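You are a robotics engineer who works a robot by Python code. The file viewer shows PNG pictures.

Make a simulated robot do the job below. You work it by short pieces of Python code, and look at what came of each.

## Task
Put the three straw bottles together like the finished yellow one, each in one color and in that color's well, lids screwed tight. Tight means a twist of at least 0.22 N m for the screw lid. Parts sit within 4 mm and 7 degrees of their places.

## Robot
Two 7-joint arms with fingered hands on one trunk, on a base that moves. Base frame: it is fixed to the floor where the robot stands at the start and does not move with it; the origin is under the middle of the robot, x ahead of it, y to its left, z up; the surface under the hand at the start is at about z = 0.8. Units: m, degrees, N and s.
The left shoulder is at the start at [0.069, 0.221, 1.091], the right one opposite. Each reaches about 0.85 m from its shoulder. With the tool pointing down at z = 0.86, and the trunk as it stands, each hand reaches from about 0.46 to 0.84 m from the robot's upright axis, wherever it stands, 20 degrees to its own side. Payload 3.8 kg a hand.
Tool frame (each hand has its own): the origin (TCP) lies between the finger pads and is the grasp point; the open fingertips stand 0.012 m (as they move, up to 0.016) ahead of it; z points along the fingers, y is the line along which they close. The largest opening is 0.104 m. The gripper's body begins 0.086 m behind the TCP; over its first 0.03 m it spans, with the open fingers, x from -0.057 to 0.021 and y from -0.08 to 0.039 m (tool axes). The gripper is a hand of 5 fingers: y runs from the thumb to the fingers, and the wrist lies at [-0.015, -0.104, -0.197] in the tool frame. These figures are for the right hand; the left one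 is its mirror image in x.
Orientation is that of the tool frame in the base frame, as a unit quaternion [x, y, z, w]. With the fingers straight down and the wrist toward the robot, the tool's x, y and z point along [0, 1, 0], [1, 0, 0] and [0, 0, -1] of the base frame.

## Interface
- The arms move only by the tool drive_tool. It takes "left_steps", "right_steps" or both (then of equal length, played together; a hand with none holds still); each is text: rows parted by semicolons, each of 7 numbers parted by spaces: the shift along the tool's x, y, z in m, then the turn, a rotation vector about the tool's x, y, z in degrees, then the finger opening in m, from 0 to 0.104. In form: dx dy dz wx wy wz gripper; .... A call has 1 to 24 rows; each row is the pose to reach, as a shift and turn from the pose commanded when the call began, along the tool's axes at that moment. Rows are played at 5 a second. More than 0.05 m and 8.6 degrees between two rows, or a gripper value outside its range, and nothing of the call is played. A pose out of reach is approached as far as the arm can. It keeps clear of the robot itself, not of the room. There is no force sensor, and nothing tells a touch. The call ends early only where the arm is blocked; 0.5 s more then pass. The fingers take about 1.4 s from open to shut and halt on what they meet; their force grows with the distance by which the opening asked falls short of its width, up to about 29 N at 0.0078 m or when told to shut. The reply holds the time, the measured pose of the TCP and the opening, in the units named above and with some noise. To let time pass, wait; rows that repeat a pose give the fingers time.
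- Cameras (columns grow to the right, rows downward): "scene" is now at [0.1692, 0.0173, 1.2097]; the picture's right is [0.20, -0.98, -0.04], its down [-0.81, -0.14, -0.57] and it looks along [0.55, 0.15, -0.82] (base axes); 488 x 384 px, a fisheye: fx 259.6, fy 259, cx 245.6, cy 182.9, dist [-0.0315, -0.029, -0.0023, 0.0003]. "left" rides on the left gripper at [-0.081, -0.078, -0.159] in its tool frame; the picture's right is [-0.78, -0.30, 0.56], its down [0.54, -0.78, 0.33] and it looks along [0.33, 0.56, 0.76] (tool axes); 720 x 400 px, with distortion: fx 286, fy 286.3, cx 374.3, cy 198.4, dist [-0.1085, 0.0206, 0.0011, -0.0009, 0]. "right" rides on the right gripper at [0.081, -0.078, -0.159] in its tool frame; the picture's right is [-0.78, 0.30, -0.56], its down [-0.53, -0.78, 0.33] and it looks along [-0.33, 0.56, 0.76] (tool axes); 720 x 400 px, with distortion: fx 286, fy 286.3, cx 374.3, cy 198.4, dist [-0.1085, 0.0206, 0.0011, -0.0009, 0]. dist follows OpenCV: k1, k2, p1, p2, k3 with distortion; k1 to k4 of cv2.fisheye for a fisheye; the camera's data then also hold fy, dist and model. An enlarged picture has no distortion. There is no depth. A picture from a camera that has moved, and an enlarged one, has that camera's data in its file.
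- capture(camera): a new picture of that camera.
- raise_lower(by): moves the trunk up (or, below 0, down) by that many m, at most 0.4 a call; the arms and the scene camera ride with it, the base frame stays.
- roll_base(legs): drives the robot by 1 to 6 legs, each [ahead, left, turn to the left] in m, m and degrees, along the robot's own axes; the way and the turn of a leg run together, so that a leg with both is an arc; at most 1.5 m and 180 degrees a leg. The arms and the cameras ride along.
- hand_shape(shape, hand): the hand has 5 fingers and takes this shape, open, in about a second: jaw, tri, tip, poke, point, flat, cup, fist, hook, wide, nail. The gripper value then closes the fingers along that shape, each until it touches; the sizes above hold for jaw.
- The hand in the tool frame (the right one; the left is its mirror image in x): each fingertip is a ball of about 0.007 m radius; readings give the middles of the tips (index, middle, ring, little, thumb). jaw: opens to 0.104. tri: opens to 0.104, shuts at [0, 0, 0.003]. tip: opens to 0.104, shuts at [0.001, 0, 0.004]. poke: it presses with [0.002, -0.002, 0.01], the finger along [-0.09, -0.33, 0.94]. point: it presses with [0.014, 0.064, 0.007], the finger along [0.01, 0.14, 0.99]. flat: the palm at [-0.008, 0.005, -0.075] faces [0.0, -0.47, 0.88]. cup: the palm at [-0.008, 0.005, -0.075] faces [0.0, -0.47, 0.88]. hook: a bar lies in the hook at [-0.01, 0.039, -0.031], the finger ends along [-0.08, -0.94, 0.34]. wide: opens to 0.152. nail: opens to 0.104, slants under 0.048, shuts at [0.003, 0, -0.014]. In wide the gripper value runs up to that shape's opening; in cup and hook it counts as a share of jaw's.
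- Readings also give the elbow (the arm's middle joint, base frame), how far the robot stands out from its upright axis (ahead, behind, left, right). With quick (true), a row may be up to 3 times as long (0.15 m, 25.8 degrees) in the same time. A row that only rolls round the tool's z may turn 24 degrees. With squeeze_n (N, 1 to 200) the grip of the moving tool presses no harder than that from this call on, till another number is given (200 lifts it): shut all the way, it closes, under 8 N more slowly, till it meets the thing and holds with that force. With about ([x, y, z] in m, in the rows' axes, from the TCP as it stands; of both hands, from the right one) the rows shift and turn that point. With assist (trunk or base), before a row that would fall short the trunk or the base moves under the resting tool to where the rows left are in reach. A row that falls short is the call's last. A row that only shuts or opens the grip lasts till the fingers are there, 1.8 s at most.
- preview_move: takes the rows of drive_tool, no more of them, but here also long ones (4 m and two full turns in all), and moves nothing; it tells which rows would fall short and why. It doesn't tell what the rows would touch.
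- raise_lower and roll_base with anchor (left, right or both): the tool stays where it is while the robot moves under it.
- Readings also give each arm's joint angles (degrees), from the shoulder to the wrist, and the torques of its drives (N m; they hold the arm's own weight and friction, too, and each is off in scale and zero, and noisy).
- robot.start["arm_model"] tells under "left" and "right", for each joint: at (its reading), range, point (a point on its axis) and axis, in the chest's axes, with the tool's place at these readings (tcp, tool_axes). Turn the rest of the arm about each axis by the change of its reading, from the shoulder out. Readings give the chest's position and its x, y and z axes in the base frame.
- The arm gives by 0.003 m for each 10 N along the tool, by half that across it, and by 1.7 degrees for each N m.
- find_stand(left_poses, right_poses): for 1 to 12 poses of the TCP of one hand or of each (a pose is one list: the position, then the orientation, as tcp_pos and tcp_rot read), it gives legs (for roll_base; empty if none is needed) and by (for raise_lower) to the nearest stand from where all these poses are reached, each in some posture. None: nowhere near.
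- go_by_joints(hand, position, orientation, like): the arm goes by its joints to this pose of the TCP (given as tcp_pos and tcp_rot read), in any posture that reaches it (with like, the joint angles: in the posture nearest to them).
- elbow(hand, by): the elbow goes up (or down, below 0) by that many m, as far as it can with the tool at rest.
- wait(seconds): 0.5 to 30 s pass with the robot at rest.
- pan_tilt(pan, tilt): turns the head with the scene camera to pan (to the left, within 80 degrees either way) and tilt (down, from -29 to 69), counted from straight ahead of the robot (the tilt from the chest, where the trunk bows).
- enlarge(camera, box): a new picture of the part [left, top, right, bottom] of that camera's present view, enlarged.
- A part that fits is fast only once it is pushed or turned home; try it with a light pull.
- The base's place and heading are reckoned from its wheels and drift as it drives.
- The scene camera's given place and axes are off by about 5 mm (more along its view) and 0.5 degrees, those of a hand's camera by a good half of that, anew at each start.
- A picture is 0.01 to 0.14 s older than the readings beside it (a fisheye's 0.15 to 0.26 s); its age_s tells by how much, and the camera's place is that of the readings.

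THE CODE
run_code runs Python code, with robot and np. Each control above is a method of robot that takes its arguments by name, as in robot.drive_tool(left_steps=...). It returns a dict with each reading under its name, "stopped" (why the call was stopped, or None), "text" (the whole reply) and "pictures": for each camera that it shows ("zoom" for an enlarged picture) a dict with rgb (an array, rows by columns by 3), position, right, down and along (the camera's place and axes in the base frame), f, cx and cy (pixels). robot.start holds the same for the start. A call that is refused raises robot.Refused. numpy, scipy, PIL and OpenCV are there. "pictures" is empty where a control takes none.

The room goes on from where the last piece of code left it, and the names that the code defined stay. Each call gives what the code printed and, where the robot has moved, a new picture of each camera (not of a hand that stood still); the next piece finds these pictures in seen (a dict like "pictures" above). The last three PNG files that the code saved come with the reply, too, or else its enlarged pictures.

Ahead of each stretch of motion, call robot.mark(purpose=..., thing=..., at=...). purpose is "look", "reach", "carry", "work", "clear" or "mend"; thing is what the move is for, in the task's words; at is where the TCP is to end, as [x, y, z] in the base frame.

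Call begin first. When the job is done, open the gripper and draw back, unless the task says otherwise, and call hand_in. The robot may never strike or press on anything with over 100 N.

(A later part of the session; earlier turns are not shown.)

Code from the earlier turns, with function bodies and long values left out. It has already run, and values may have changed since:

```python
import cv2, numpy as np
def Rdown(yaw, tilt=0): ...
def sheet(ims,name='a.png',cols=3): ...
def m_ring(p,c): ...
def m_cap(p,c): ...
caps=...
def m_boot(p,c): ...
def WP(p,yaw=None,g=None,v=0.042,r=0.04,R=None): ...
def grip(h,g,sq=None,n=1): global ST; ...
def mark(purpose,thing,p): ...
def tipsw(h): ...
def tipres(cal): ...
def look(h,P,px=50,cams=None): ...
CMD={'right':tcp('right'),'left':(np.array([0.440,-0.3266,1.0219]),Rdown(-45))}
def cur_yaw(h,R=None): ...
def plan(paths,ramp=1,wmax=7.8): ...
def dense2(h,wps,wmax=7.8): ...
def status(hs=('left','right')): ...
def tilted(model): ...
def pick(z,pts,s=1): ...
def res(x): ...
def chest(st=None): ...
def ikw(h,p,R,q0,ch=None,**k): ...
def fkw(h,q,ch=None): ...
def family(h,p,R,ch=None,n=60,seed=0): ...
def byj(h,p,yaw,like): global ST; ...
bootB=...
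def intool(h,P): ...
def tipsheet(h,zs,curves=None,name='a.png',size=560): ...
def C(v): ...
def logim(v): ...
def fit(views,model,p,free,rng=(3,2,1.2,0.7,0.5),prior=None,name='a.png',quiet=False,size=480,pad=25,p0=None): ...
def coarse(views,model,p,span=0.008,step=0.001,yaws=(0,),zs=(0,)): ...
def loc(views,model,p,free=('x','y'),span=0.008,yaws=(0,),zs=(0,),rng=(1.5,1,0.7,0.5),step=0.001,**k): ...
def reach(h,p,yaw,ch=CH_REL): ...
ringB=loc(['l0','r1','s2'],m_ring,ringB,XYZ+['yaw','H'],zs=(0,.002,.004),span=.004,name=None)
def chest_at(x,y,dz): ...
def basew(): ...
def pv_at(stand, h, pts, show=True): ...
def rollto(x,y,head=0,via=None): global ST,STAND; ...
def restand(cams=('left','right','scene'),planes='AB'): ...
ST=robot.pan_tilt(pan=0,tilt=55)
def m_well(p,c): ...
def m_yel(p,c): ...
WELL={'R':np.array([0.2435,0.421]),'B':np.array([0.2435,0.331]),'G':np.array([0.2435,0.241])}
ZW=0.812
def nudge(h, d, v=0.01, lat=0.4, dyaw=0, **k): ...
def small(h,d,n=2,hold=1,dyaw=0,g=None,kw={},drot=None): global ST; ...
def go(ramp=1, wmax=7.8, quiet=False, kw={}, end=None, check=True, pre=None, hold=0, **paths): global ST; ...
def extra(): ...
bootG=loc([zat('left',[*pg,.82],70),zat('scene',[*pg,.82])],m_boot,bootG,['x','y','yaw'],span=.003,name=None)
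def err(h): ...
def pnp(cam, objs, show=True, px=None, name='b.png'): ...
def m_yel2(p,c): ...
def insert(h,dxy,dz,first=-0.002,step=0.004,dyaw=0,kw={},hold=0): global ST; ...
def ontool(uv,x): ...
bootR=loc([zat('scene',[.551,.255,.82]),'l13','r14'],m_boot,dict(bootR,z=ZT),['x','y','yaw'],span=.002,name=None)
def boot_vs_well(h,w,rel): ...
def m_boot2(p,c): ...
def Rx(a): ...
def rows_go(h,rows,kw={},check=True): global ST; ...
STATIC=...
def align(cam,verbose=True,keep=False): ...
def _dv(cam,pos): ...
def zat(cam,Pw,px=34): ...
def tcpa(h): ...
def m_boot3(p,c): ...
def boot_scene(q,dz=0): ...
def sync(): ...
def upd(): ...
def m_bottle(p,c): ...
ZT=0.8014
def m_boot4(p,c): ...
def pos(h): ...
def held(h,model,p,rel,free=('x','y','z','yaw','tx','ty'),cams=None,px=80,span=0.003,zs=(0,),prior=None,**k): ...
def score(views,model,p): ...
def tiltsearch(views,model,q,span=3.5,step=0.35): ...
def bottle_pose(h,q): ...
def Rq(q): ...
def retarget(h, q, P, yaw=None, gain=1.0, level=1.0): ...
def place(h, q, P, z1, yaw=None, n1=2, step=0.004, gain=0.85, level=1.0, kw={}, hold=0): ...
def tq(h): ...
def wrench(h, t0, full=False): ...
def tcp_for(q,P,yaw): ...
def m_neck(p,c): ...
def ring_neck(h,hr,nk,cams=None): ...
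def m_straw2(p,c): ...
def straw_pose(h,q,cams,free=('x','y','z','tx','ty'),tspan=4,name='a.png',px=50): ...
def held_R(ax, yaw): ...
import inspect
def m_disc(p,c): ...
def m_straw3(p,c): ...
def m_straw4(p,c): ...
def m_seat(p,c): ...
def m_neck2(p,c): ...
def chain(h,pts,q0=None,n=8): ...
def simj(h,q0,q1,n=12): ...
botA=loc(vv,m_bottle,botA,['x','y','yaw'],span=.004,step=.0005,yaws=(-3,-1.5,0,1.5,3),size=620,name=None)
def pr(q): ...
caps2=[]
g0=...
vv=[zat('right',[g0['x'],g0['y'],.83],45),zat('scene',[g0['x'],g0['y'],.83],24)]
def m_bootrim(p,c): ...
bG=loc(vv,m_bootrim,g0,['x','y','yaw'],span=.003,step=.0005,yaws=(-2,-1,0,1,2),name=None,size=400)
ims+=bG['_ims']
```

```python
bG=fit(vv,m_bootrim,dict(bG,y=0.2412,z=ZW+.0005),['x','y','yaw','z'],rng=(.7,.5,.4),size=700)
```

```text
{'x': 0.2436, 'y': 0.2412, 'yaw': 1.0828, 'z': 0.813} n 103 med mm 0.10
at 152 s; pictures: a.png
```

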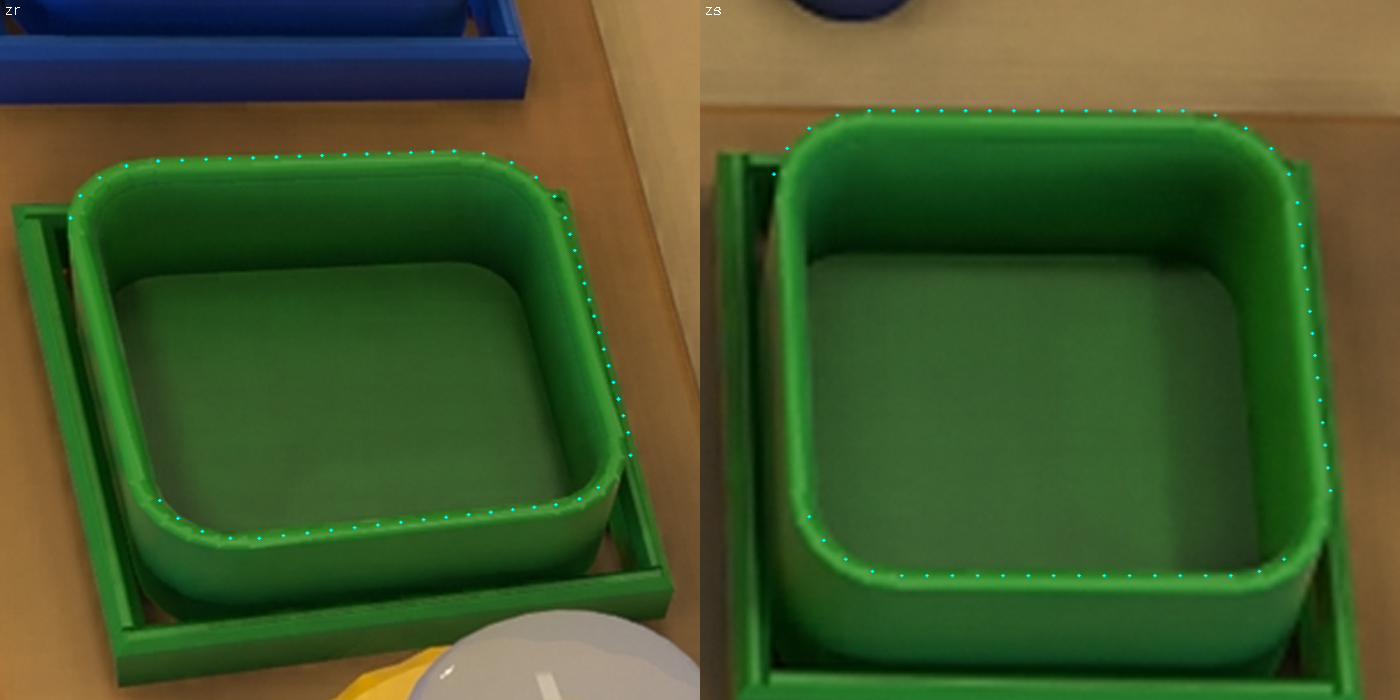

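```python
pg=np.array([botA['x'],botA['y'],ZT+.117])
e=pos('right')-CMD['right'][0];print(e)
go(right=[WP(pg+[0,0,.04],45,r=.01),WP(pg,45,v=.015)],hold=1,end=0.025)
print(ST['right_fingertips'])
```

```text
[ 0.0017 -0.0006 -0.    ]
  NOTE ['right turn: [160.0, -160.0]']
t 154.8 8 rows
right p [0.3056 0.0557 0.9174] yaw 44.99 tilt [-0.18  0.14] err mm [ 0.1  0.8 -1. ] deg [-0.18  0.14 -0.01] w 0.029 
   q [6.6, 55.6, -16.7, 104.0, 70.7, -56.2, -27.9] elb [-0.068 -0.128  1.137] tq [11.44, 8.8, 5.29, 3.28, 0.46, 0.54, 0.18]
[[0.0093, 0.0203, 0.0032], [-0.0097, 0.0223, 0.0028], [-0.0248, -0.0071, -0.0597], [-0.0358, -0.0067, -0.0666], [0.0001, -0.0224, 0.0028]]
at 155 s; pictures: scene, right
```

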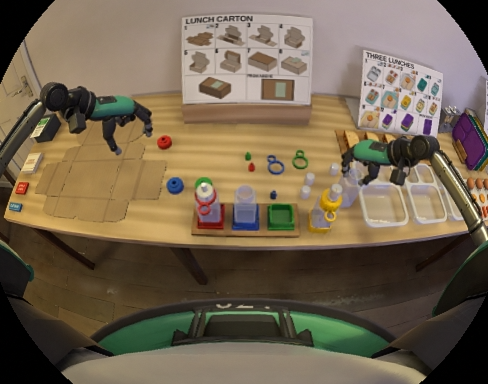

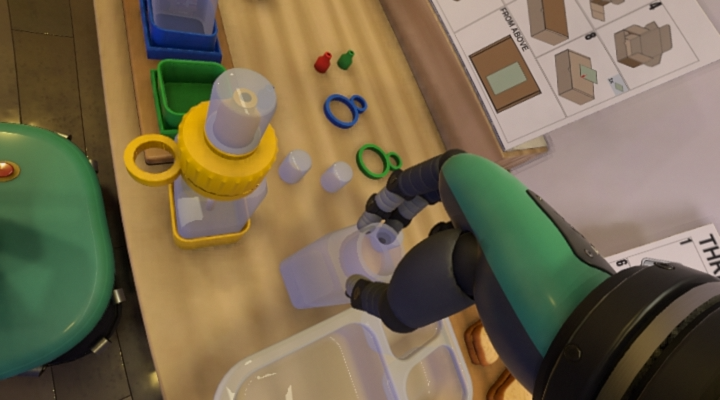

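```python
mark('carry','bottle into the green boot',[bG['x'],bG['y'],.8158+.117])
go(right=[WP(pg+[0,0,.02],45,v=.012,r=.005),WP(pg+[.005,.003,.085],45,r=.03),WP([0.345,0.14,1.005],45,r=.05),WP([0.30,0.225,1.005],45,r=.04),WP([bG['x']+.001,bG['y']+.001,1.0],45,r=.015,v=.03),WP([bG['x']+.001,bG['y']+.001,0.970],45,v=.015)],hold=1)
for c in ('right','left','scene'):align(c)
P,R=tcpa('right');o=P+R@np.array([0,-.0015,.117])
q=dict(botA,x=o[0],y=o[1],z=o[2],tx=0,ty=0,yaw=1)
q=bottle_pose('right',q)
```

```text
NOTE ['right turn: [100.0, -200.0]']
t 157.9 13 rows
right p [0.245  0.2405 0.9716] yaw 45.12 tilt [ 0.17 -0.04] err mm [ 0.4 -1.6  1.6] deg [ 0.17 -0.04  0.12] w 0.0293 
   q [16.9, 44.2, -35.1, 126.3, 42.7, -69.2, 7.4] elb [-0.029 -0.084  1.1  ] tq [11.24, 3.69, 3.93, 4.16, -0.01, 0.65, 0.2]
align right mm [ 0.99 -0.64  1.8 ] deg [-0.009  0.038  0.09 ] nA 77 {'lidG': 0.2, 'lidB': 0.2, 'lidR': 0.4, 'yel2': 0.7}
align left mm [ 0.04 -2.51  0.99] deg [-0.007  0.057  0.05 ] nA 73 {'ringB': 0.2, 'ringG': 0.1, 'spG': 0.0, 'spR': 0.1, 'spB': 0.2, 'lidG': 0.0, 'lidB': 0.1, 'lidR': 0.1}
align scene mm [ 0.75 -0.93  2.15] deg [0.011 0.027 0.042] nA 81 {'ringG': 2.6, 'spG': 0.0, 'spR': 0.0, 'lidG': 0.3, 'lidB': 0.4, 'lidR': 0.2, 'yel2': 0.2}
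{'x': 0.2455, 'y': 0.2394, 'z': 0.8541, 'yaw': 3.5447, 'tx': -0.3897, 'ty': 1.0275} n 471 med mm 0.07
at 158 s; pictures: scene, right, a.png
```

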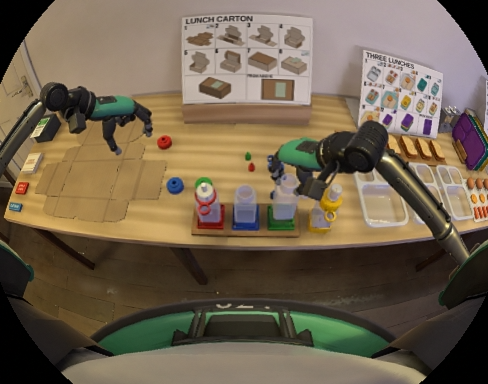

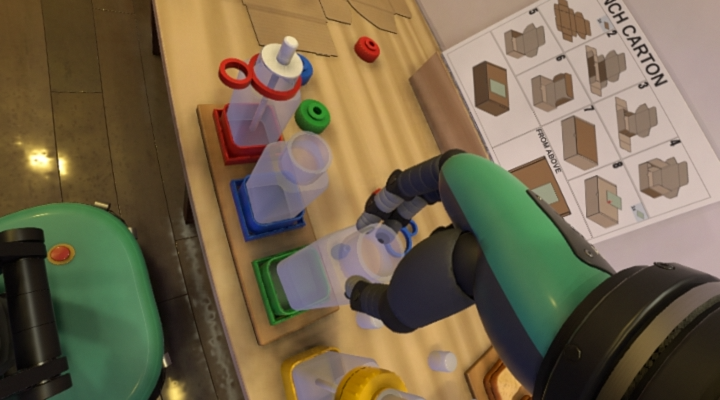

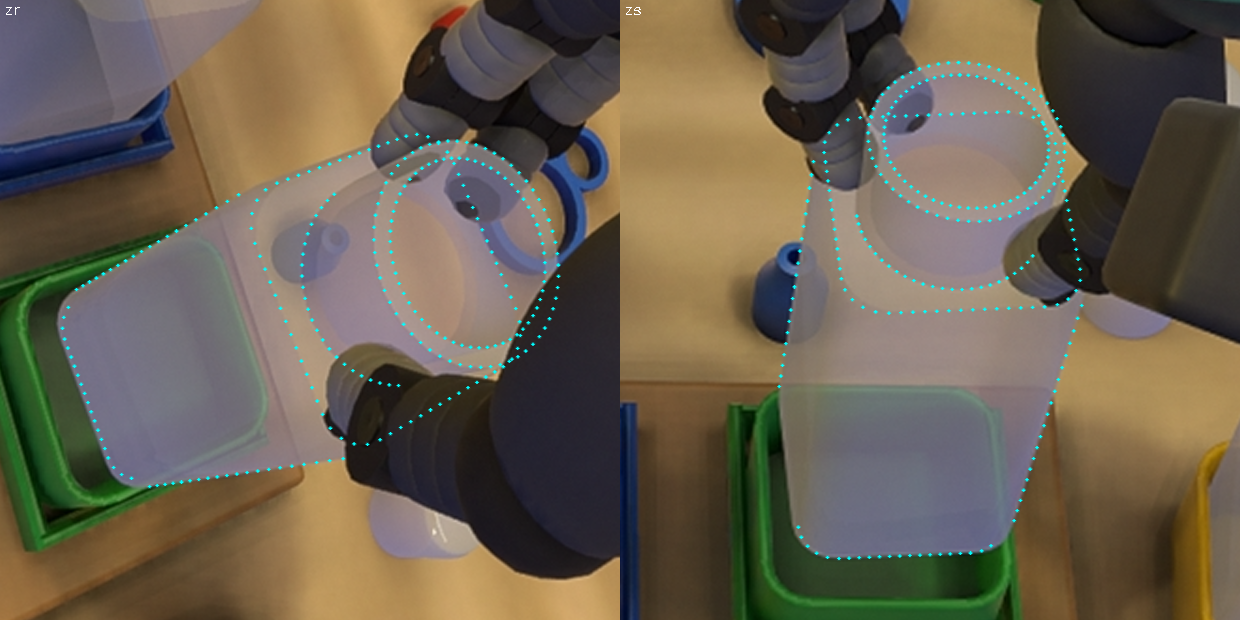

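```python
t0=tq('right')
place('right',q,[bG['x'],bG['y'],0.8153],0.849,yaw=1.0,step=0.005)
wrench('right',t0)
for c in ('right','scene'):align(c,False)
q=dict(q,x=bG['x'],y=bG['y'],z=0.8158,yaw=1,tx=0,ty=0,z0=0.032)
q=bottle_pose('right',q)
```

```text
NOTE ['right turn: [110.0, -200.0]']
t 160.2 read [0.2425 0.2427 0.9332]
right p [0.2415 0.2437 0.9335] yaw 42.76 tilt [ 0.24 -0.96] err mm [0.4 0.7 2.3] deg [-0.11  0.08  0.3 ] w 0.0297 
   q [12.3, 43.6, -37.1, 124.3, 35.8, -63.6, 9.2] elb [-0.051 -0.079  1.084] tq [8.9, 4.26, 2.75, 3.69, 0.04, 0.49, 0.18]
F [ 0.1  1.  -3.8] M [ 0.01 -0.08 -0.  ]
{'x': 0.2452, 'y': 0.2409, 'z': 0.8158, 'yaw': 0.7199, 'tx': -0.3185, 'ty': -0.2559} n 398 med mm 0.11
at 160 s; pictures: scene, right, a.png
```

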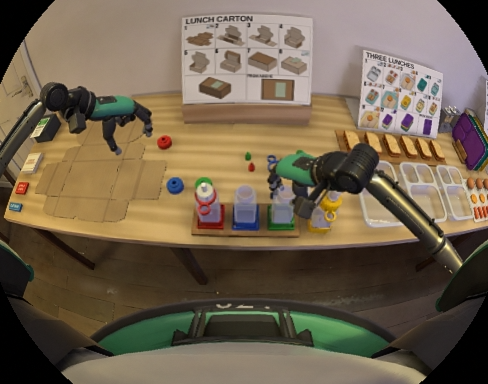

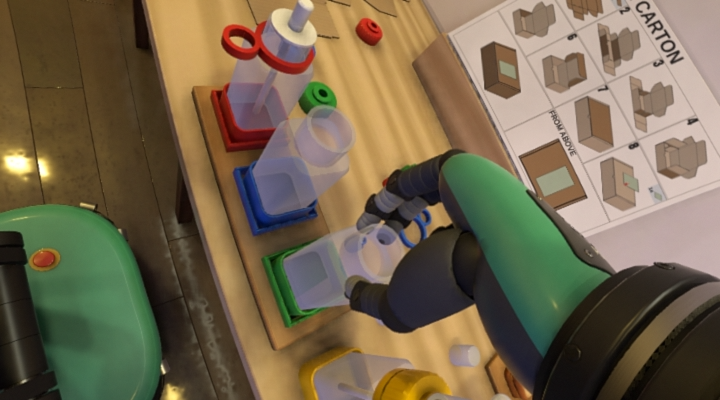

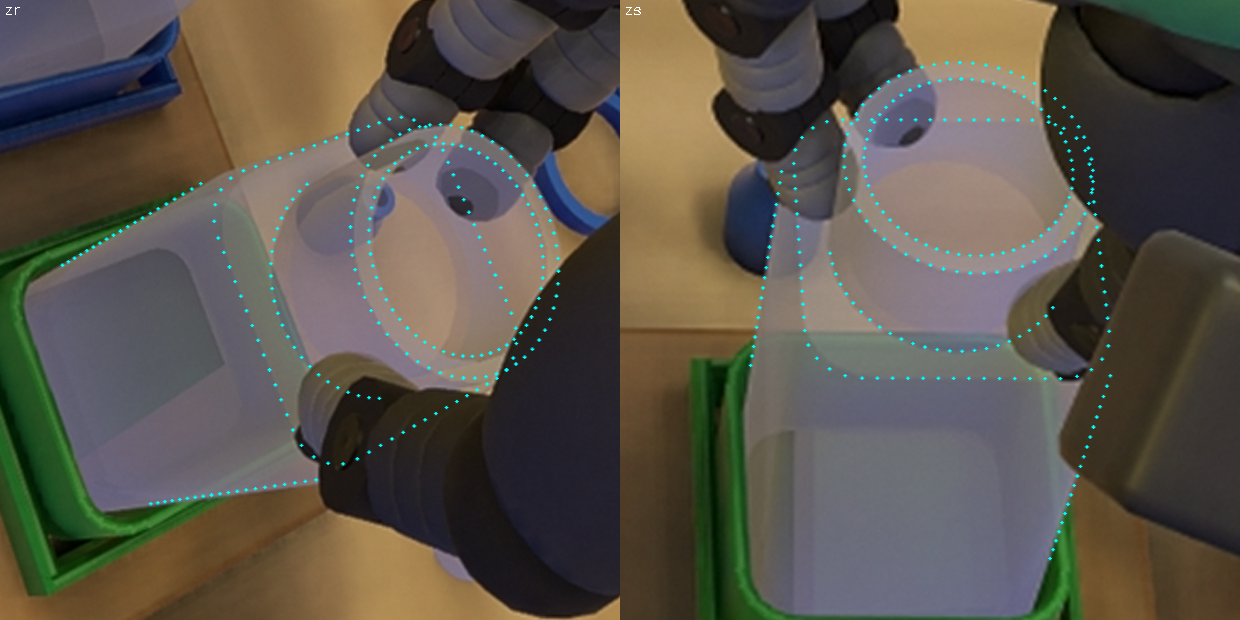

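```python
TOPS={'yel':(0.2353,0.1368,0.975),'G':(0.2435,0.241,0.975),'B':(0.2435,0.331,0.975),'R':(0.2435,0.421,0.975)}
def clear(h,q):
    p,R,pts=fkw(h,q);el=pts[3];wr=pts[5];out={}
    S=el+(wr-el)*np.linspace(0,1,30)[:,None]
    cam=p+R@np.array([.081 if h=='right' else -.081,-.078,-.159])
    for k,t in TOPS.items():
        d=lambda X:np.hypot(np.maximum(0,np.hypot(X[...,0]-t[0],X[...,1]-t[1])-.015),np.maximum(0,X[...,2]-t[2]))
        out[k]=(round(float(d(S).min()),3),round(float(d(cam)),3))
    return np.round(el,3),np.round(wr,3),out
q_=chain('right',[(0.2415,0.2437,1.0,43),(0.4181,0.2429,0.95,-45),(0.4181,0.2429,0.812,-45)]);print(clear('right',q_))
q_=chain('right',[(0.2415,0.2437,1.0,43),(0.4399,0.1667,0.95,-68),(0.4399,0.1667,0.812,-68)]);print(clear('right',q_))
q_=chain('right',[(0.2415,0.2437,1.0,43),(0.4399,0.1667,0.95,55),(0.4399,0.1667,0.812,55),(0.4399,0.1667,1.0,100),(0.2435,0.241,1.0,240),(0.2435,0.241,.933,240)]);print(clear('right',q_))
q_=chain('right',[(0.2415,0.2437,1.0,43),(0.4181,0.2429,0.95,81),(0.4181,0.2429,0.812,81),(0.4181,0.2429,1.0,120),(0.2435,0.331,1.0,240),(0.2435,0.331,.933,240)]);print(clear('right',q_))
print(clear('right',np.array(ST['right_joint angles'])))
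for yw,P in((-45,(0.4181,0.2429,0.812)),(-68,(0.4399,0.1667,0.812))):
    for q_ in family('right',np.array(P),Rdown(yw),n=60):
        if q_[5]<10:print(yw,np.round(q_),clear('right',q_))
```

```text
(0.2415, 0.2437, 1.0, 43) True [ 19.  43. -34. 130.  43. -75.  12.]
(0.4181, 0.2429, 0.95, -45) True [ 38.   3. -38.  78. -12. -99.  76.]
(0.4181, 0.2429, 0.812, -45) True [ 36.  -0. -42.  55. -15. -79.  86.]
(array([0.063, 0.13 , 1.075]), array([0.334, 0.306, 1.009]), {'yel': (0.1, 0.271), 'G': (0.053, 0.195), 'B': (0.072, 0.163), 'R': (0.136, 0.173)})
(0.2415, 0.2437, 1.0, 43) True [ 19.  43. -34. 130.  43. -75.  12.]
(0.4399, 0.1667, 0.95, -68) True [  43.    3.  -31.   66.  -15. -104.   88.]
(0.4399, 0.1667, 0.812, -68) True [ 44.  -3. -34.  38. -17. -81.  99.]
(array([0.095, 0.139, 1.107]), array([0.387, 0.258, 1.009]), {'yel': (0.095, 0.268), 'G': (0.076, 0.229), 'B': (0.124, 0.235), 'R': (0.198, 0.271)})
(0.2415, 0.2437, 1.0, 43) True [ 19.  43. -34. 130.  43. -75.  12.]
(0.4399, 0.1667, 0.95, 55) True [ 44.  30. -36.  72.  66. -67. -38.]
(0.4399, 0.1667, 0.812, 55) True [ 41.  20. -37.  47.  69. -53. -57.]
(0.4399, 0.1667, 1.0, 100) True [ 65.  19. -40.  40.  80. -93. -89.]
(0.2435, 0.241, 1.0, 240) True [  88.   19. -103.   91.   95. -112. -166.]
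(0.2435, 0.241, 0.933, 240) True [  82.   17. -107.   85.   90. -106. -168.]
(array([0.164, 0.055, 1.247]), array([0.283, 0.339, 1.13 ]), {'yel': (0.215, 0.199), 'G': (0.177, 0.152), 'B': (0.157, 0.161), 'R': (0.173, 0.209)})
(0.2415, 0.2437, 1.0, 43) True [ 19.  43. -34. 130.  43. -75.  12.]
(0.4181, 0.2429, 0.95, 81) True [ 51.  22. -43.  63.  76. -75. -59.]
(0.4181, 0.2429, 0.812, 81) True [ 50.  10. -43.  32.  77. -62. -82.]
(0.4181, 0.2429, 1.0, 120) True [  71.    7.  -47.   29.   81.  -99. -102.]
(0.2435, 0.331, 1.0, 240) True [  87.    2. -103.   75.   99. -112. -164.]
(0.2435, 0.331, 0.933, 240) True [  81.   -1. -108.   69.   95. -106. -167.]
(array([0.165, 0.143, 1.243]), array([0.283, 0.429, 1.13 ]), {'yel': (0.248, 0.263), 'G': (0.208, 0.186), 'B': (0.177, 0.152), 'R': (0.157, 0.161)})
(array([-0.049, -0.082,  1.088]), array([0.171, 0.159, 1.13 ]), {'yel': (0.163, 0.182), 'G': (0.181, 0.155), 'B': (0.231, 0.173), 'R': (0.3, 0.226)})
-45 [ 27. -20.  -4.  55. -50. -68.  70.] (array([0.025, 0.209, 1.07 ]), array([0.334, 0.306, 1.009]), {'yel': (0.132, 0.271), 'G': (0.056, 0.195), 'B': (0.06, 0.163), 'R': (0.129, 0.174)})
-45 [  83.   -3. -144.   55.   74.  -57.  126.] (array([0.164, 0.143, 1.24 ]), array([0.334, 0.306, 1.009]), {'yel': (0.154, 0.271), 'G': (0.092, 0.195), 'B': (0.086, 0.163), 'R': (0.136, 0.174)})
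-45 [  75.    5. -124.   55.   56.  -66.  121.] (array([0.158, 0.111, 1.208]), array([0.334, 0.306, 1.009]), {'yel': (0.139, 0.271), 'G': (0.086, 0.195), 'B': (0.085, 0.163), 'R': (0.136, 0.173)})
-45 [ 49.   9. -72.  55.  12. -79. 101.] (array([0.104, 0.094, 1.114]), array([0.334, 0.306, 1.009]), {'yel': (0.1, 0.271), 'G': (0.064, 0.195), 'B': (0.08, 0.163), 'R': (0.136, 0.173)})
-45 [  64.   10. -100.   55.   36.  -74.  113.] (array([0.138, 0.091, 1.164]), array([0.334, 0.306, 1.009]), {'yel': (0.119, 0.271), 'G': (0.077, 0.195), 'B': (0.084, 0.163), 'R': (0.136, 0.174)})
-68 [ 41. -18.   9.  38. -58. -73.  88.] (array([0.079, 0.193, 1.106]), array([0.387, 0.258, 1.009]), {'yel': (0.11, 0.268), 'G': (0.071, 0.229), 'B': (0.11, 0.235), 'R': (0.186, 0.271)})
-68 [ 40. -13.  -4.  38. -45. -76.  91.] (array([0.082, 0.177, 1.102]), array([0.387, 0.258, 1.009]), {'yel': (0.104, 0.268), 'G': (0.071, 0.229), 'B': (0.114, 0.235), 'R': (0.189, 0.271)})
-68 [  78.   -2. -144.   38.   88.  -63.  125.] (array([0.157, 0.138, 1.213]), array([0.387, 0.258, 1.009]), {'yel': (0.14, 0.268), 'G': (0.111, 0.229), 'B': (0.143, 0.235), 'R': (0.205, 0.271)})
-68 [  70.    5. -116.   38.   61.  -72.  122.] (array([0.149, 0.114, 1.186]), array([0.387, 0.258, 1.009]), {'yel': (0.126, 0.268), 'G': (0.106, 0.229), 'B': (0.142, 0.235), 'R': (0.205, 0.271)})
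-68 [ 56.   6. -77.  38.  24. -80. 113.] (array([0.125, 0.108, 1.142]), array([0.387, 0.258, 1.009]), {'yel': (0.106, 0.268), 'G': (0.093, 0.229), 'B': (0.137, 0.235), 'R': (0.204, 0.271)})
-68 [  65.    6. -101.   38.   47.  -76.  119.] (array([0.141, 0.108, 1.169]), array([0.387, 0.258, 1.009]), {'yel': (0.118, 0.268), 'G': (0.102, 0.229), 'B': (0.141, 0.235), 'R': (0.205, 0.271)})
at 160 s; pictures: none, as the robot has not moved
```

```python
p,R=CMD['right'];rb=np.array([ringB['x'],ringB['y']])
mark('reach','blue ring',[*rb,0.812])
go(right=[WP(p+[0,0,.06],43,v=.025,r=.02),WP([0.35,0.243,1.0],0,r=.05),WP([*rb,0.92],-45,r=.04),WP([*rb,0.845],-45,v=.025)],pre={'right':0.060})
print(clear('right',np.array(ST['right_joint angles'])))
for c in ('right','left','scene'):align(c)
print(pos('right'),tcpa('right')[0])
```

```text
NOTE ['right turn: [30.0, -140.0]']
t 165.3 18 rows
right p [0.4172 0.2457 0.8444] yaw -44.93 tilt [0.05 0.18] err mm [-0.8  2.8 -0.6] deg [0.05 0.18 0.07] w 0.0592 
   q [36.7, 2.7, -44.0, 62.4, -11.1, -84.3, 85.1] elb [0.068 0.115 1.08 ] tq [16.6, -2.76, 1.02, 4.93, -0.74, 0.08, 0.15]
(array([0.068, 0.117, 1.079]), array([0.335, 0.307, 1.043]), {'yel': (0.109, 0.274), 'G': (0.079, 0.199), 'B': (0.094, 0.167), 'R': (0.148, 0.177)})
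align right mm [ 2.64 -2.48  1.59] deg [0.044 0.091 0.005] nA 0 {'ringB': 0.4, 'ringG': 0.7, 'spG': 0.1, 'spR': 0.1, 'spB': 0.1}
align left mm [-0.09 -2.41  1.08] deg [-0.009  0.07   0.051] nA 73 {'ringB': 0.3, 'ringG': 0.4, 'spG': 0.0, 'spR': 0.1, 'spB': 0.3, 'lidG': 0.0, 'lidB': 0.1, 'lidR': 0.1}
align scene mm [ 1.07 -1.34  1.88] deg [-0.013  0.018  0.041] nA 81 {'ringB': 0.1, 'ringG': 0.1, 'spG': 0.1, 'spR': 0.1, 'spB': 0.2, 'lidG': 0.2, 'lidB': 0.3, 'lidR': 0.2, 'yel2': 3.3}
[0.4189 0.2421 0.8457] [0.4189 0.2421 0.8457]
at 165 s; pictures: scene, right, 1768_zoom.png, 1769_zoom.png, 1770_zoom.png
```

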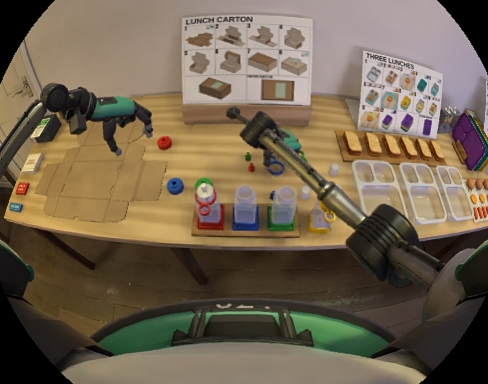

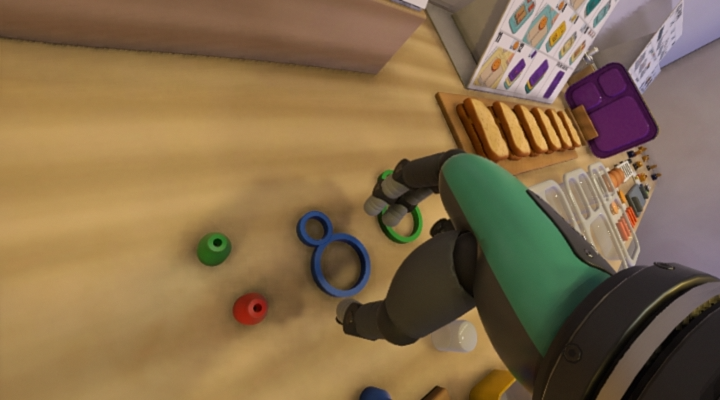

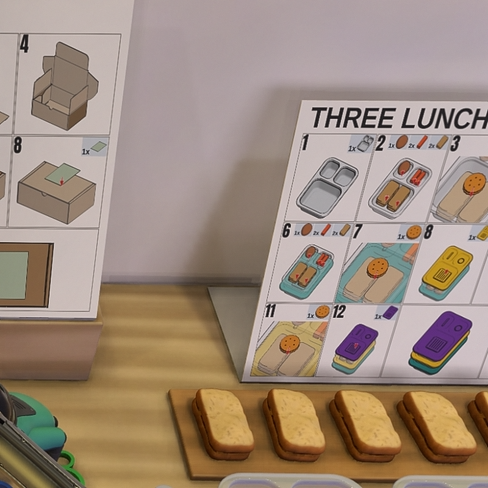

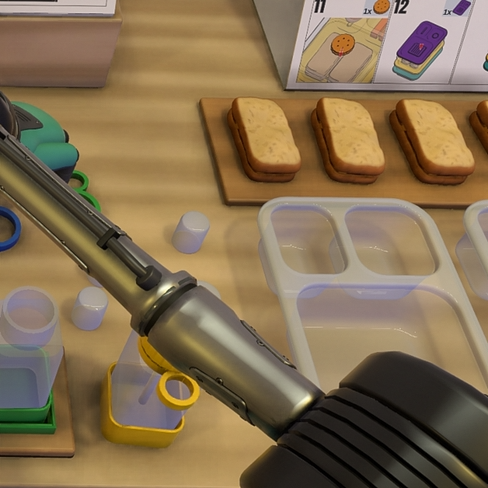

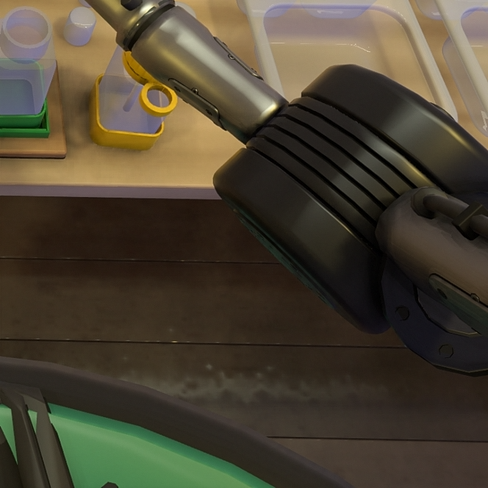

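```python
v=zat('right',[ringB['x'],ringB['y'],.806],55)
r_=loc([v],m_ring,ringB,['x','y','yaw'],span=.003,step=.0005,size=600)
P,R=tcpa('right');print(P,(np.array([r_['x'],r_['y'],r_['z']])-P)@R, np.array([r_['x'],r_['y']])-P[:2]);print(ST['right_fingertips'])
```

```text
{'x': 0.4179, 'y': 0.243, 'yaw': 20.617} n 252 med mm 0.13
[0.4189 0.2421 0.8457] [ 0.0001 -0.0013  0.0435] [-0.001   0.0009]
[[0.0096, 0.0366, 0.0036], [-0.0091, 0.037, 0.0039], [-0.0249, -0.0074, -0.0549], [-0.0362, -0.0078, -0.0623], [0.0, -0.0382, 0.0034]]
at 165 s; pictures: a.png
```

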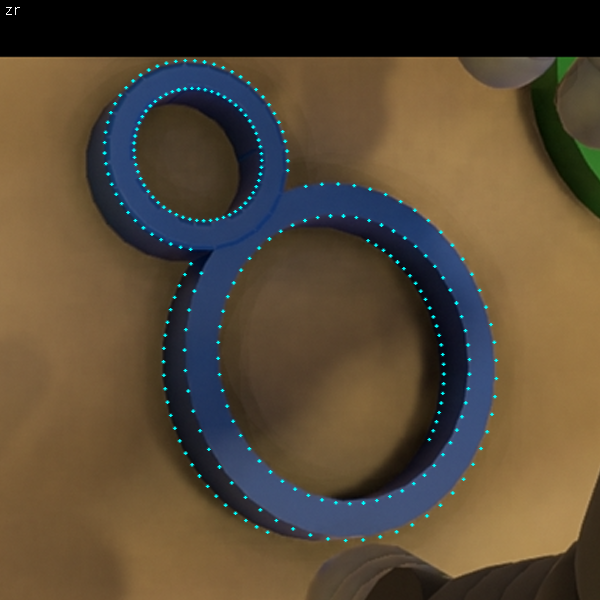

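```python
p,R=CMD['right'];d=np.array([-.0005,.0005,0]);t0=tq('right')
rows_go('right',[(p+d+[0,0,z],R,0.060) for z in(-.010,-.020,-.028,-.033,-.033)])
wrench('right',t0)
grip('right',0,sq=8)
STATIC.pop('ringB')
align('right');print(tcpa('right')[0])
v=zat('right',[ringB['x'],ringB['y'],.806],75)
r_=loc([v],tilted(m_ring),dict(ringB,tx=0,ty=0),['x','y','yaw'],span=.003,step=.0005,size=700,yaws=(-6,-3,0,3,6))
```

```text
NOTE ['right turn: [30.0, -130.0]']
t 166.4 read [0.4165 0.2429 0.8128]
right p [0.418  0.2425 0.8141] yaw -44.93 tilt [0.05 0.17] err mm [ 0.5 -0.9  2.1] deg [0.05 0.17 0.07] w 0.0592 
   q [36.5, 1.1, -44.5, 55.7, -12.3, -79.0, 87.2] elb [0.066 0.127 1.077] tq [17.03, -2.61, 0.95, 5.2, -0.58, -0.06, 0.16]
F [-1.2  0.1  1.1] M [ 0.07  0.03 -0.02]
grip right 0.0396 None [[0.0083, 0.0263, 0.0041], [-0.0089, 0.0252, 0.0033], [-0.0248, -0.0075, -0.0579], [-0.0365, -0.0072, -0.0642], [-0.0002, -0.0295, 0.0032]]
align right mm [ 2.38 -1.27  1.06] deg [ 0.099  0.046 -0.064] nA 0 {'ringG': 0.2, 'spG': 0.1, 'spR': 0.1}
[0.4184 0.2407 0.8148]
{'x': 0.4174, 'y': 0.2439, 'yaw': 21.4563} n 238 med mm 0.14
at 168 s; pictures: scene, right, a.png
```

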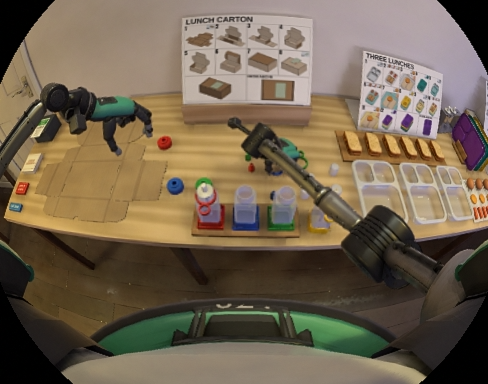

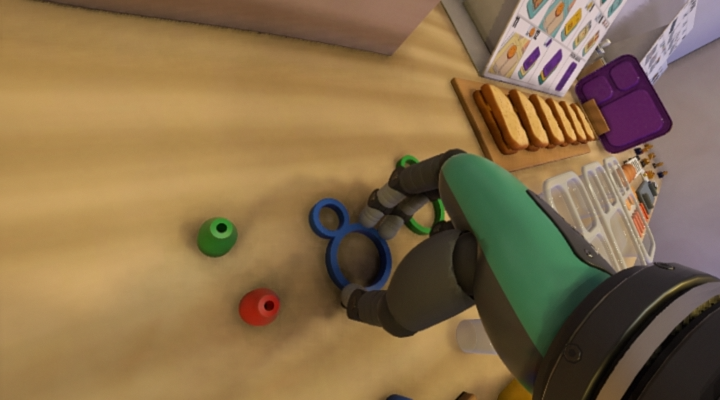

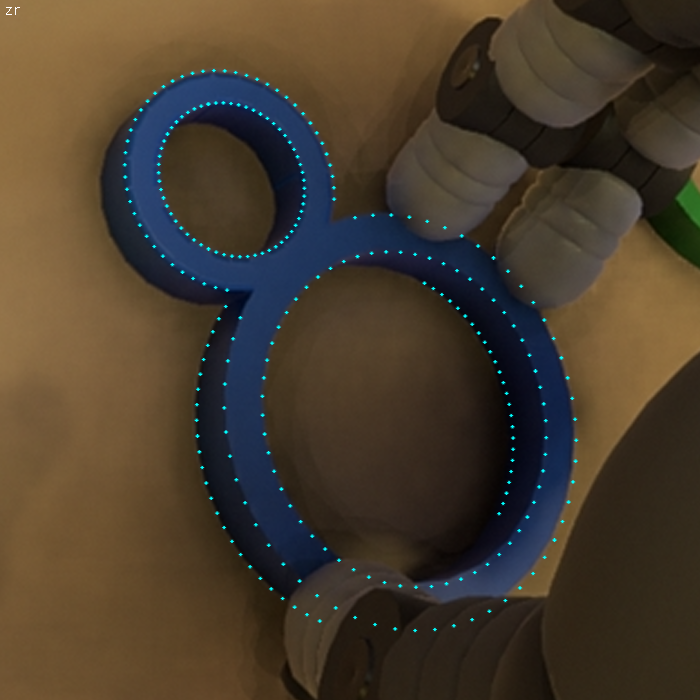

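```python
nkB=(0.2438,0.3313)
mark('carry','blue ring onto the blue bottle',[*nkB,0.933])
p,R=CMD['right']
rows_go('right',[(p+[0,0,z],R,0) for z in(.006,.014,.024,.036)])
align('right')
hr=held('right',m_ring,dict(ringB,yaw=21.5),[0,-.003,.012],cams=('right',),px=75,free=('x','y','z','yaw','tx','ty'))
```

```text
NOTE ['right turn: [40.0, -140.0]']
t 169.2 read [0.4157 0.2423 0.8497]
right p [0.417  0.2422 0.8483] yaw -44.89 tilt [0.08 0.22] err mm [-0.6 -1.2  0.3] deg [0.08 0.22 0.11] w 0.0142 
   q [36.0, 2.9, -43.2, 64.1, -11.6, -85.2, 84.4] elb [0.065 0.116 1.077] tq [17.46, -2.71, 1.34, 5.08, -0.67, 0.13, 0.19]
align right mm [ 1.47 -0.8  -0.11] deg [ 0.053  0.041 -0.022] nA 0 {'ringG': 0.3, 'spG': 0.1, 'spR': 0.0, 'spB': 0.1}
{'x': 0.416, 'y': 0.2421, 'z': 0.8376, 'yaw': 22.1047, 'tx': -0.0003, 'ty': -0.1351} n 107 med mm 0.10
rel [-0.     -0.0018  0.012 ] axis in tool [-0.0039 -0.0044 -1.    ] dyaw 66.96
at 169 s; pictures: scene, right, a.png
```

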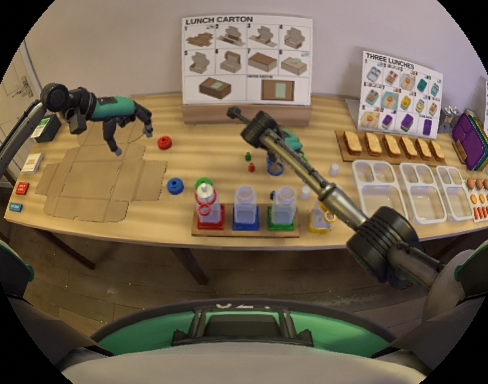

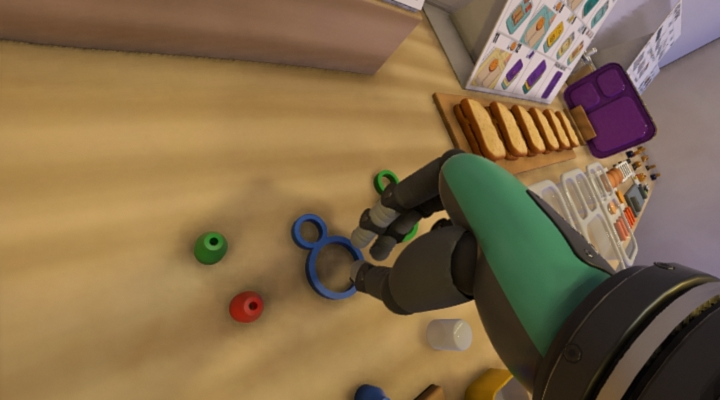

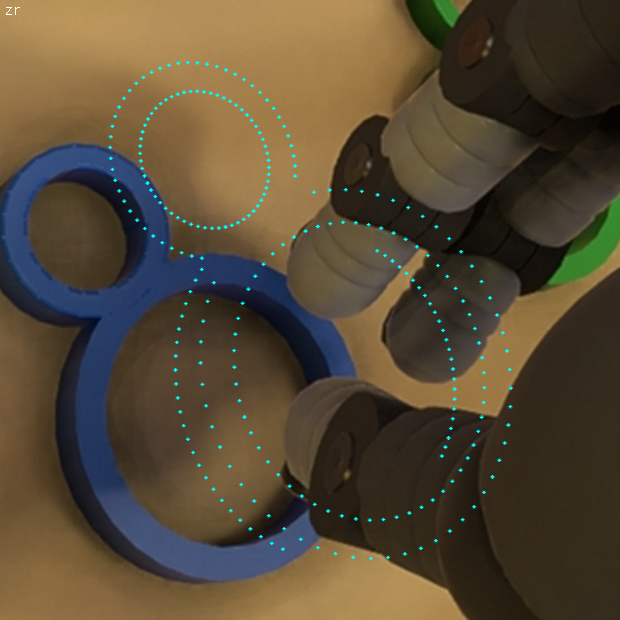

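```python
v=zat('right',[ringB['x'],ringB['y'],.806],60)
r_=loc([v],m_ring,ringB,['x','y','yaw'],span=.004,step=.0005,size=600,yaws=(-6,-3,0,3,6))
P,R=tcpa('right');print(P,(np.array([r_['x'],r_['y'],r_['z']])-P)@R, np.array([r_['x'],r_['y']])-P[:2],CMD['right'][0]);print(ST['right_fingertips'])
```

```text
{'x': 0.416, 'y': 0.2445, 'yaw': 21.3282} n 242 med mm 0.12
[0.4173 0.2409 0.8496] [ 0.0017 -0.0034  0.0474] [-0.0014  0.0037] [0.4176 0.2434 0.848 ]
[[0.0095, 0.0139, 0.0034], [-0.0092, 0.0133, 0.0044], [-0.0251, -0.0071, -0.0554], [-0.0371, -0.0088, -0.0615], [0.0003, -0.0157, 0.0026]]
at 169 s; pictures: a.png
```

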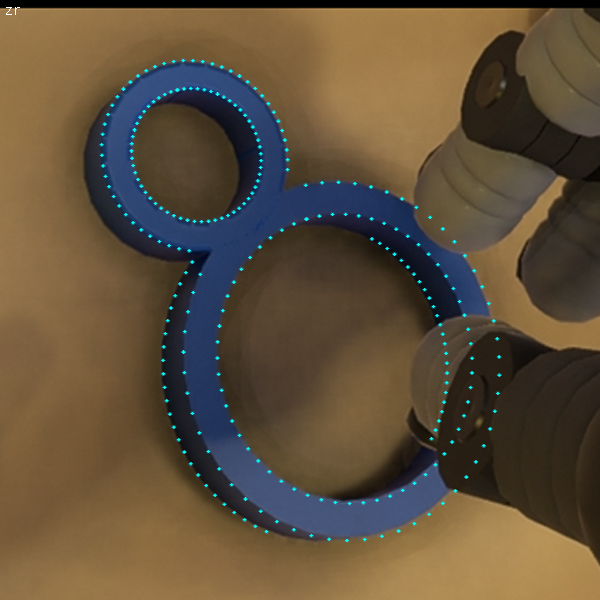

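```python
mark('mend','blue ring',[r_['x'],r_['y'],0.812])
p,R=CMD['right'];d=np.array([-.001,.002,0]);t0=tq('right')
rows_go('right',[(p,R,0.056)]+[(p+d+[0,0,z],R,0.056) for z in(-.012,-.024,-.033,-.039,-.039)])
wrench('right',t0)
align('right');P,R=tcpa('right');print(P,ST['right_fingertips'])
v=zat('right',[ringB['x'],ringB['y'],.806],75)
r_=loc([v],m_ring,r_,['x','y','yaw'],span=.003,step=.0005,size=700,pad=60)
print((np.array([r_['x'],r_['y'],r_['z']])-P)@R)
```

```text
NOTE ['right turn: [20.0, -130.0]']
t 171.7 read [0.4176 0.2461 0.8117]
right p [0.4163 0.2465 0.8128] yaw -44.89 tilt [ 0.07 -0.2 ] err mm [-0.3  1.1  3.8] deg [ 0.07 -0.2   0.11] w 0.0549 
   q [36.4, 0.2, -44.0, 54.8, -13.4, -78.4, 87.6] elb [0.066 0.129 1.078] tq [13.69, -2.7, -0.04, 3.28, 0.0, 0.08, 0.15]
F [-0.4  0.8 -6.3] M [-0.07 -0.07 -0.  ]
align right mm [ 1.36 -1.53  2.03] deg [0.032 0.018 0.011] nA 0 {'ringG': 0.1, 'spG': 0.1, 'spR': 0.1}
[0.4176 0.2439 0.8125] [[0.0093, 0.035, 0.0042], [-0.0096, 0.0357, 0.0046], [-0.0251, -0.0071, -0.0554], [-0.0371, -0.0088, -0.0615], [0.0001, -0.0359, 0.0033]]
{'x': 0.4159, 'y': 0.2446, 'yaw': 21.1921} n 248 med mm 0.14
[-0.0008 -0.0017  0.0103]
at 172 s; pictures: scene, right, a.png
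```

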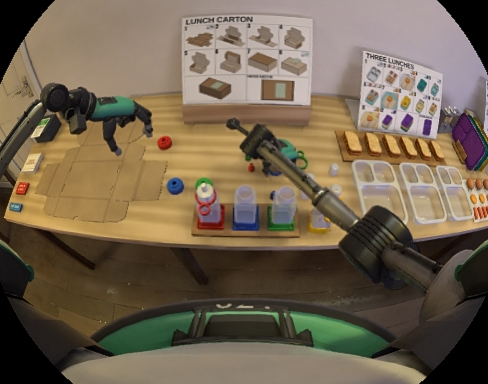

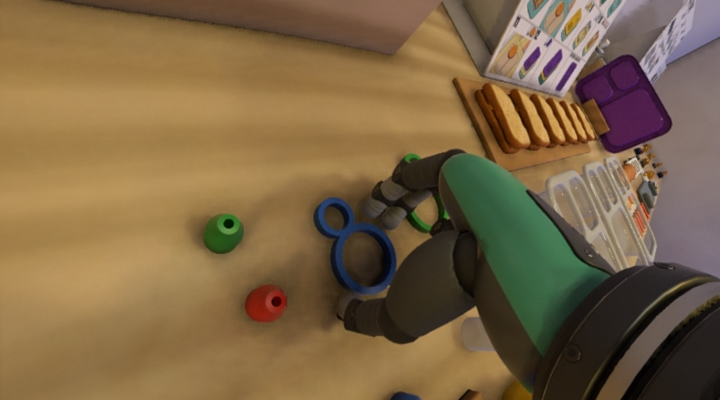

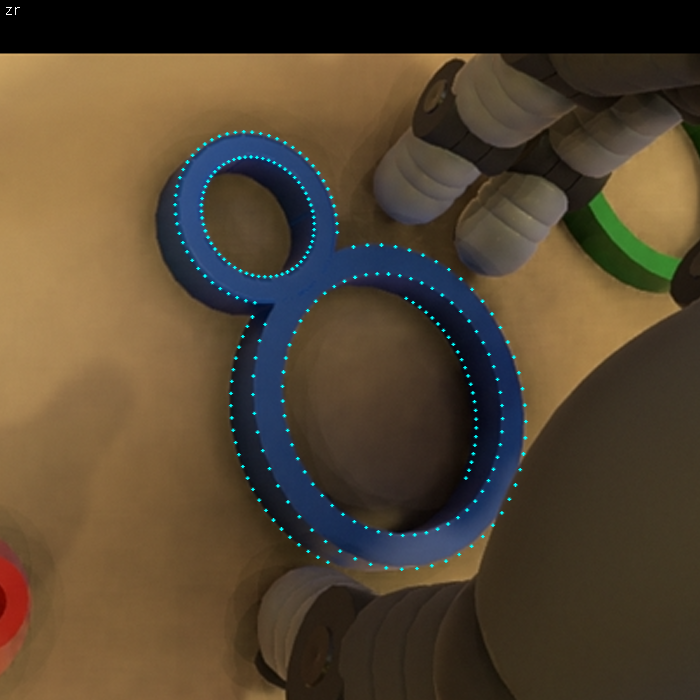

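```python
grip('right',0,sq=7)
wrench('right',t0);status(['right'])
align('right');P,R=tcpa('right');print(P)
v=zat('right',[ringB['x'],ringB['y'],.806],75)
r_=loc([v],m_ring,r_,['x','y','yaw'],span=.003,step=.0005,size=700,pad=60)
print((np.array([r_['x'],r_['y'],r_['z']])-P)@R)
```

```text
grip right 0.0467 None [[0.0092, 0.0324, 0.0038], [-0.0089, 0.028, 0.0032], [-0.0251, -0.0071, -0.0554], [-0.0371, -0.0088, -0.0615], [0.0002, -0.0303, 0.0035]]
F [-1.1  0.8 -6.6] M [-0.01 -0.01  0.02]
right p [0.4175 0.2462 0.8117] yaw -44.81 tilt [ 0.13 -0.18] err mm [0.9 0.7 2.7] deg [ 0.13 -0.18  0.19] w 0.0467 
   q [36.3, 0.3, -44.0, 54.9, -13.4, -78.4, 87.5] elb [0.066 0.129 1.078] tq [13.13, -2.04, 0.2, 3.49, 0.23, -0.02, 0.08]
align right mm [ 1.53 -1.18  0.71] deg [ 0.058  0.036 -0.02 ] nA 0 {'ringG': 0.1, 'spG': 0.1, 'spR': 0.1}
[0.4183 0.2442 0.8126]
{'x': 0.4155, 'y': 0.2455, 'yaw': 20.1998} n 239 med mm 0.14
[-0.0011 -0.003   0.0103]
at 172 s; pictures: scene, right, a.png
```

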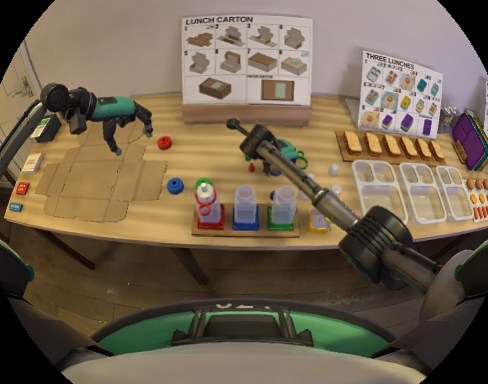

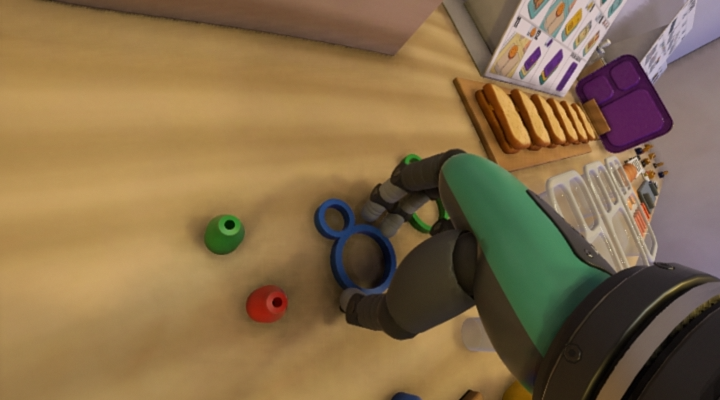

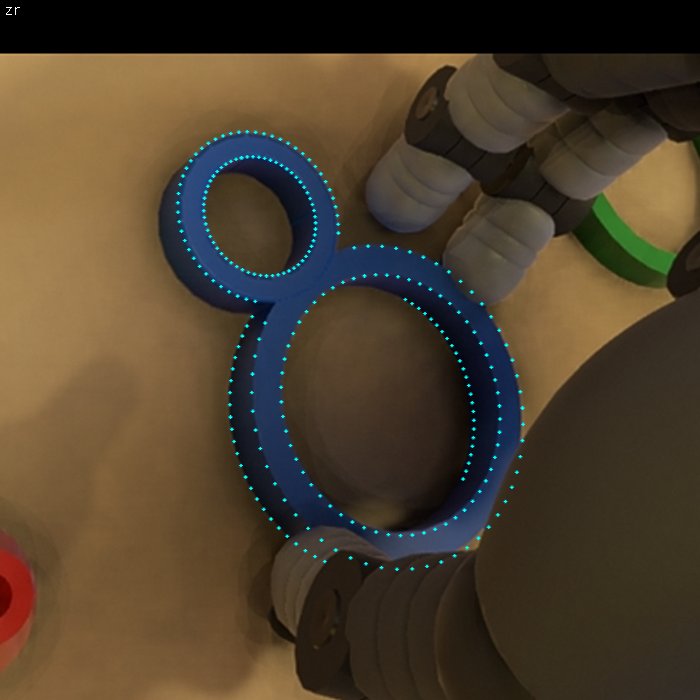

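```python
mark('carry','blue ring onto the blue bottle',[*nkB,0.933])
p,R=CMD['right']
rows_go('right',[(p+[0,0,z],R,0) for z in(.002,.004,.006,.011,.019,.029)])
print(ST['right_fingertips'])
align('right')
hr=held('right',m_ring,dict(ringB,yaw=21),[0,-.003,.0108],cams=('right',),px=75,free=('x','y','z','yaw','tx','ty'))
```

```text
NOTE ['right turn: [30.0, -140.0]']
t 174.1 read [0.4158 0.245  0.8391]
right p [0.4148 0.2461 0.8382] yaw -44.83 tilt [0.12 0.16] err mm [-1.8  0.7  0.2] deg [0.12 0.16 0.17] w 0.0391 
   q [36.5, 2.5, -44.5, 61.7, -11.2, -83.7, 85.8] elb [0.064 0.117 1.078] tq [17.21, -2.85, 1.2, 4.73, -0.6, 0.06, 0.12]
[[0.0092, 0.0252, 0.0036], [-0.0094, 0.0261, 0.0046], [-0.0246, -0.0069, -0.0624], [-0.0362, -0.0075, -0.0685], [-0.0011, -0.031, 0.0031]]
align right mm [ 1.76 -2.42  1.23] deg [0.018 0.092 0.065] nA 0 {'ringG': 0.6, 'spG': 0.1, 'spR': 0.1, 'spB': 0.1}
{'x': 0.4122, 'y': 0.2447, 'z': 0.8281, 'yaw': 20.5628, 'tx': -0.7177, 'ty': -0.6951} n 252 med mm 0.09
rel [-0.0022 -0.004   0.0111] axis in tool [-0.0007 -0.0194 -0.9998] dyaw 65.46
at 174 s; pictures: scene, right, a.png
```

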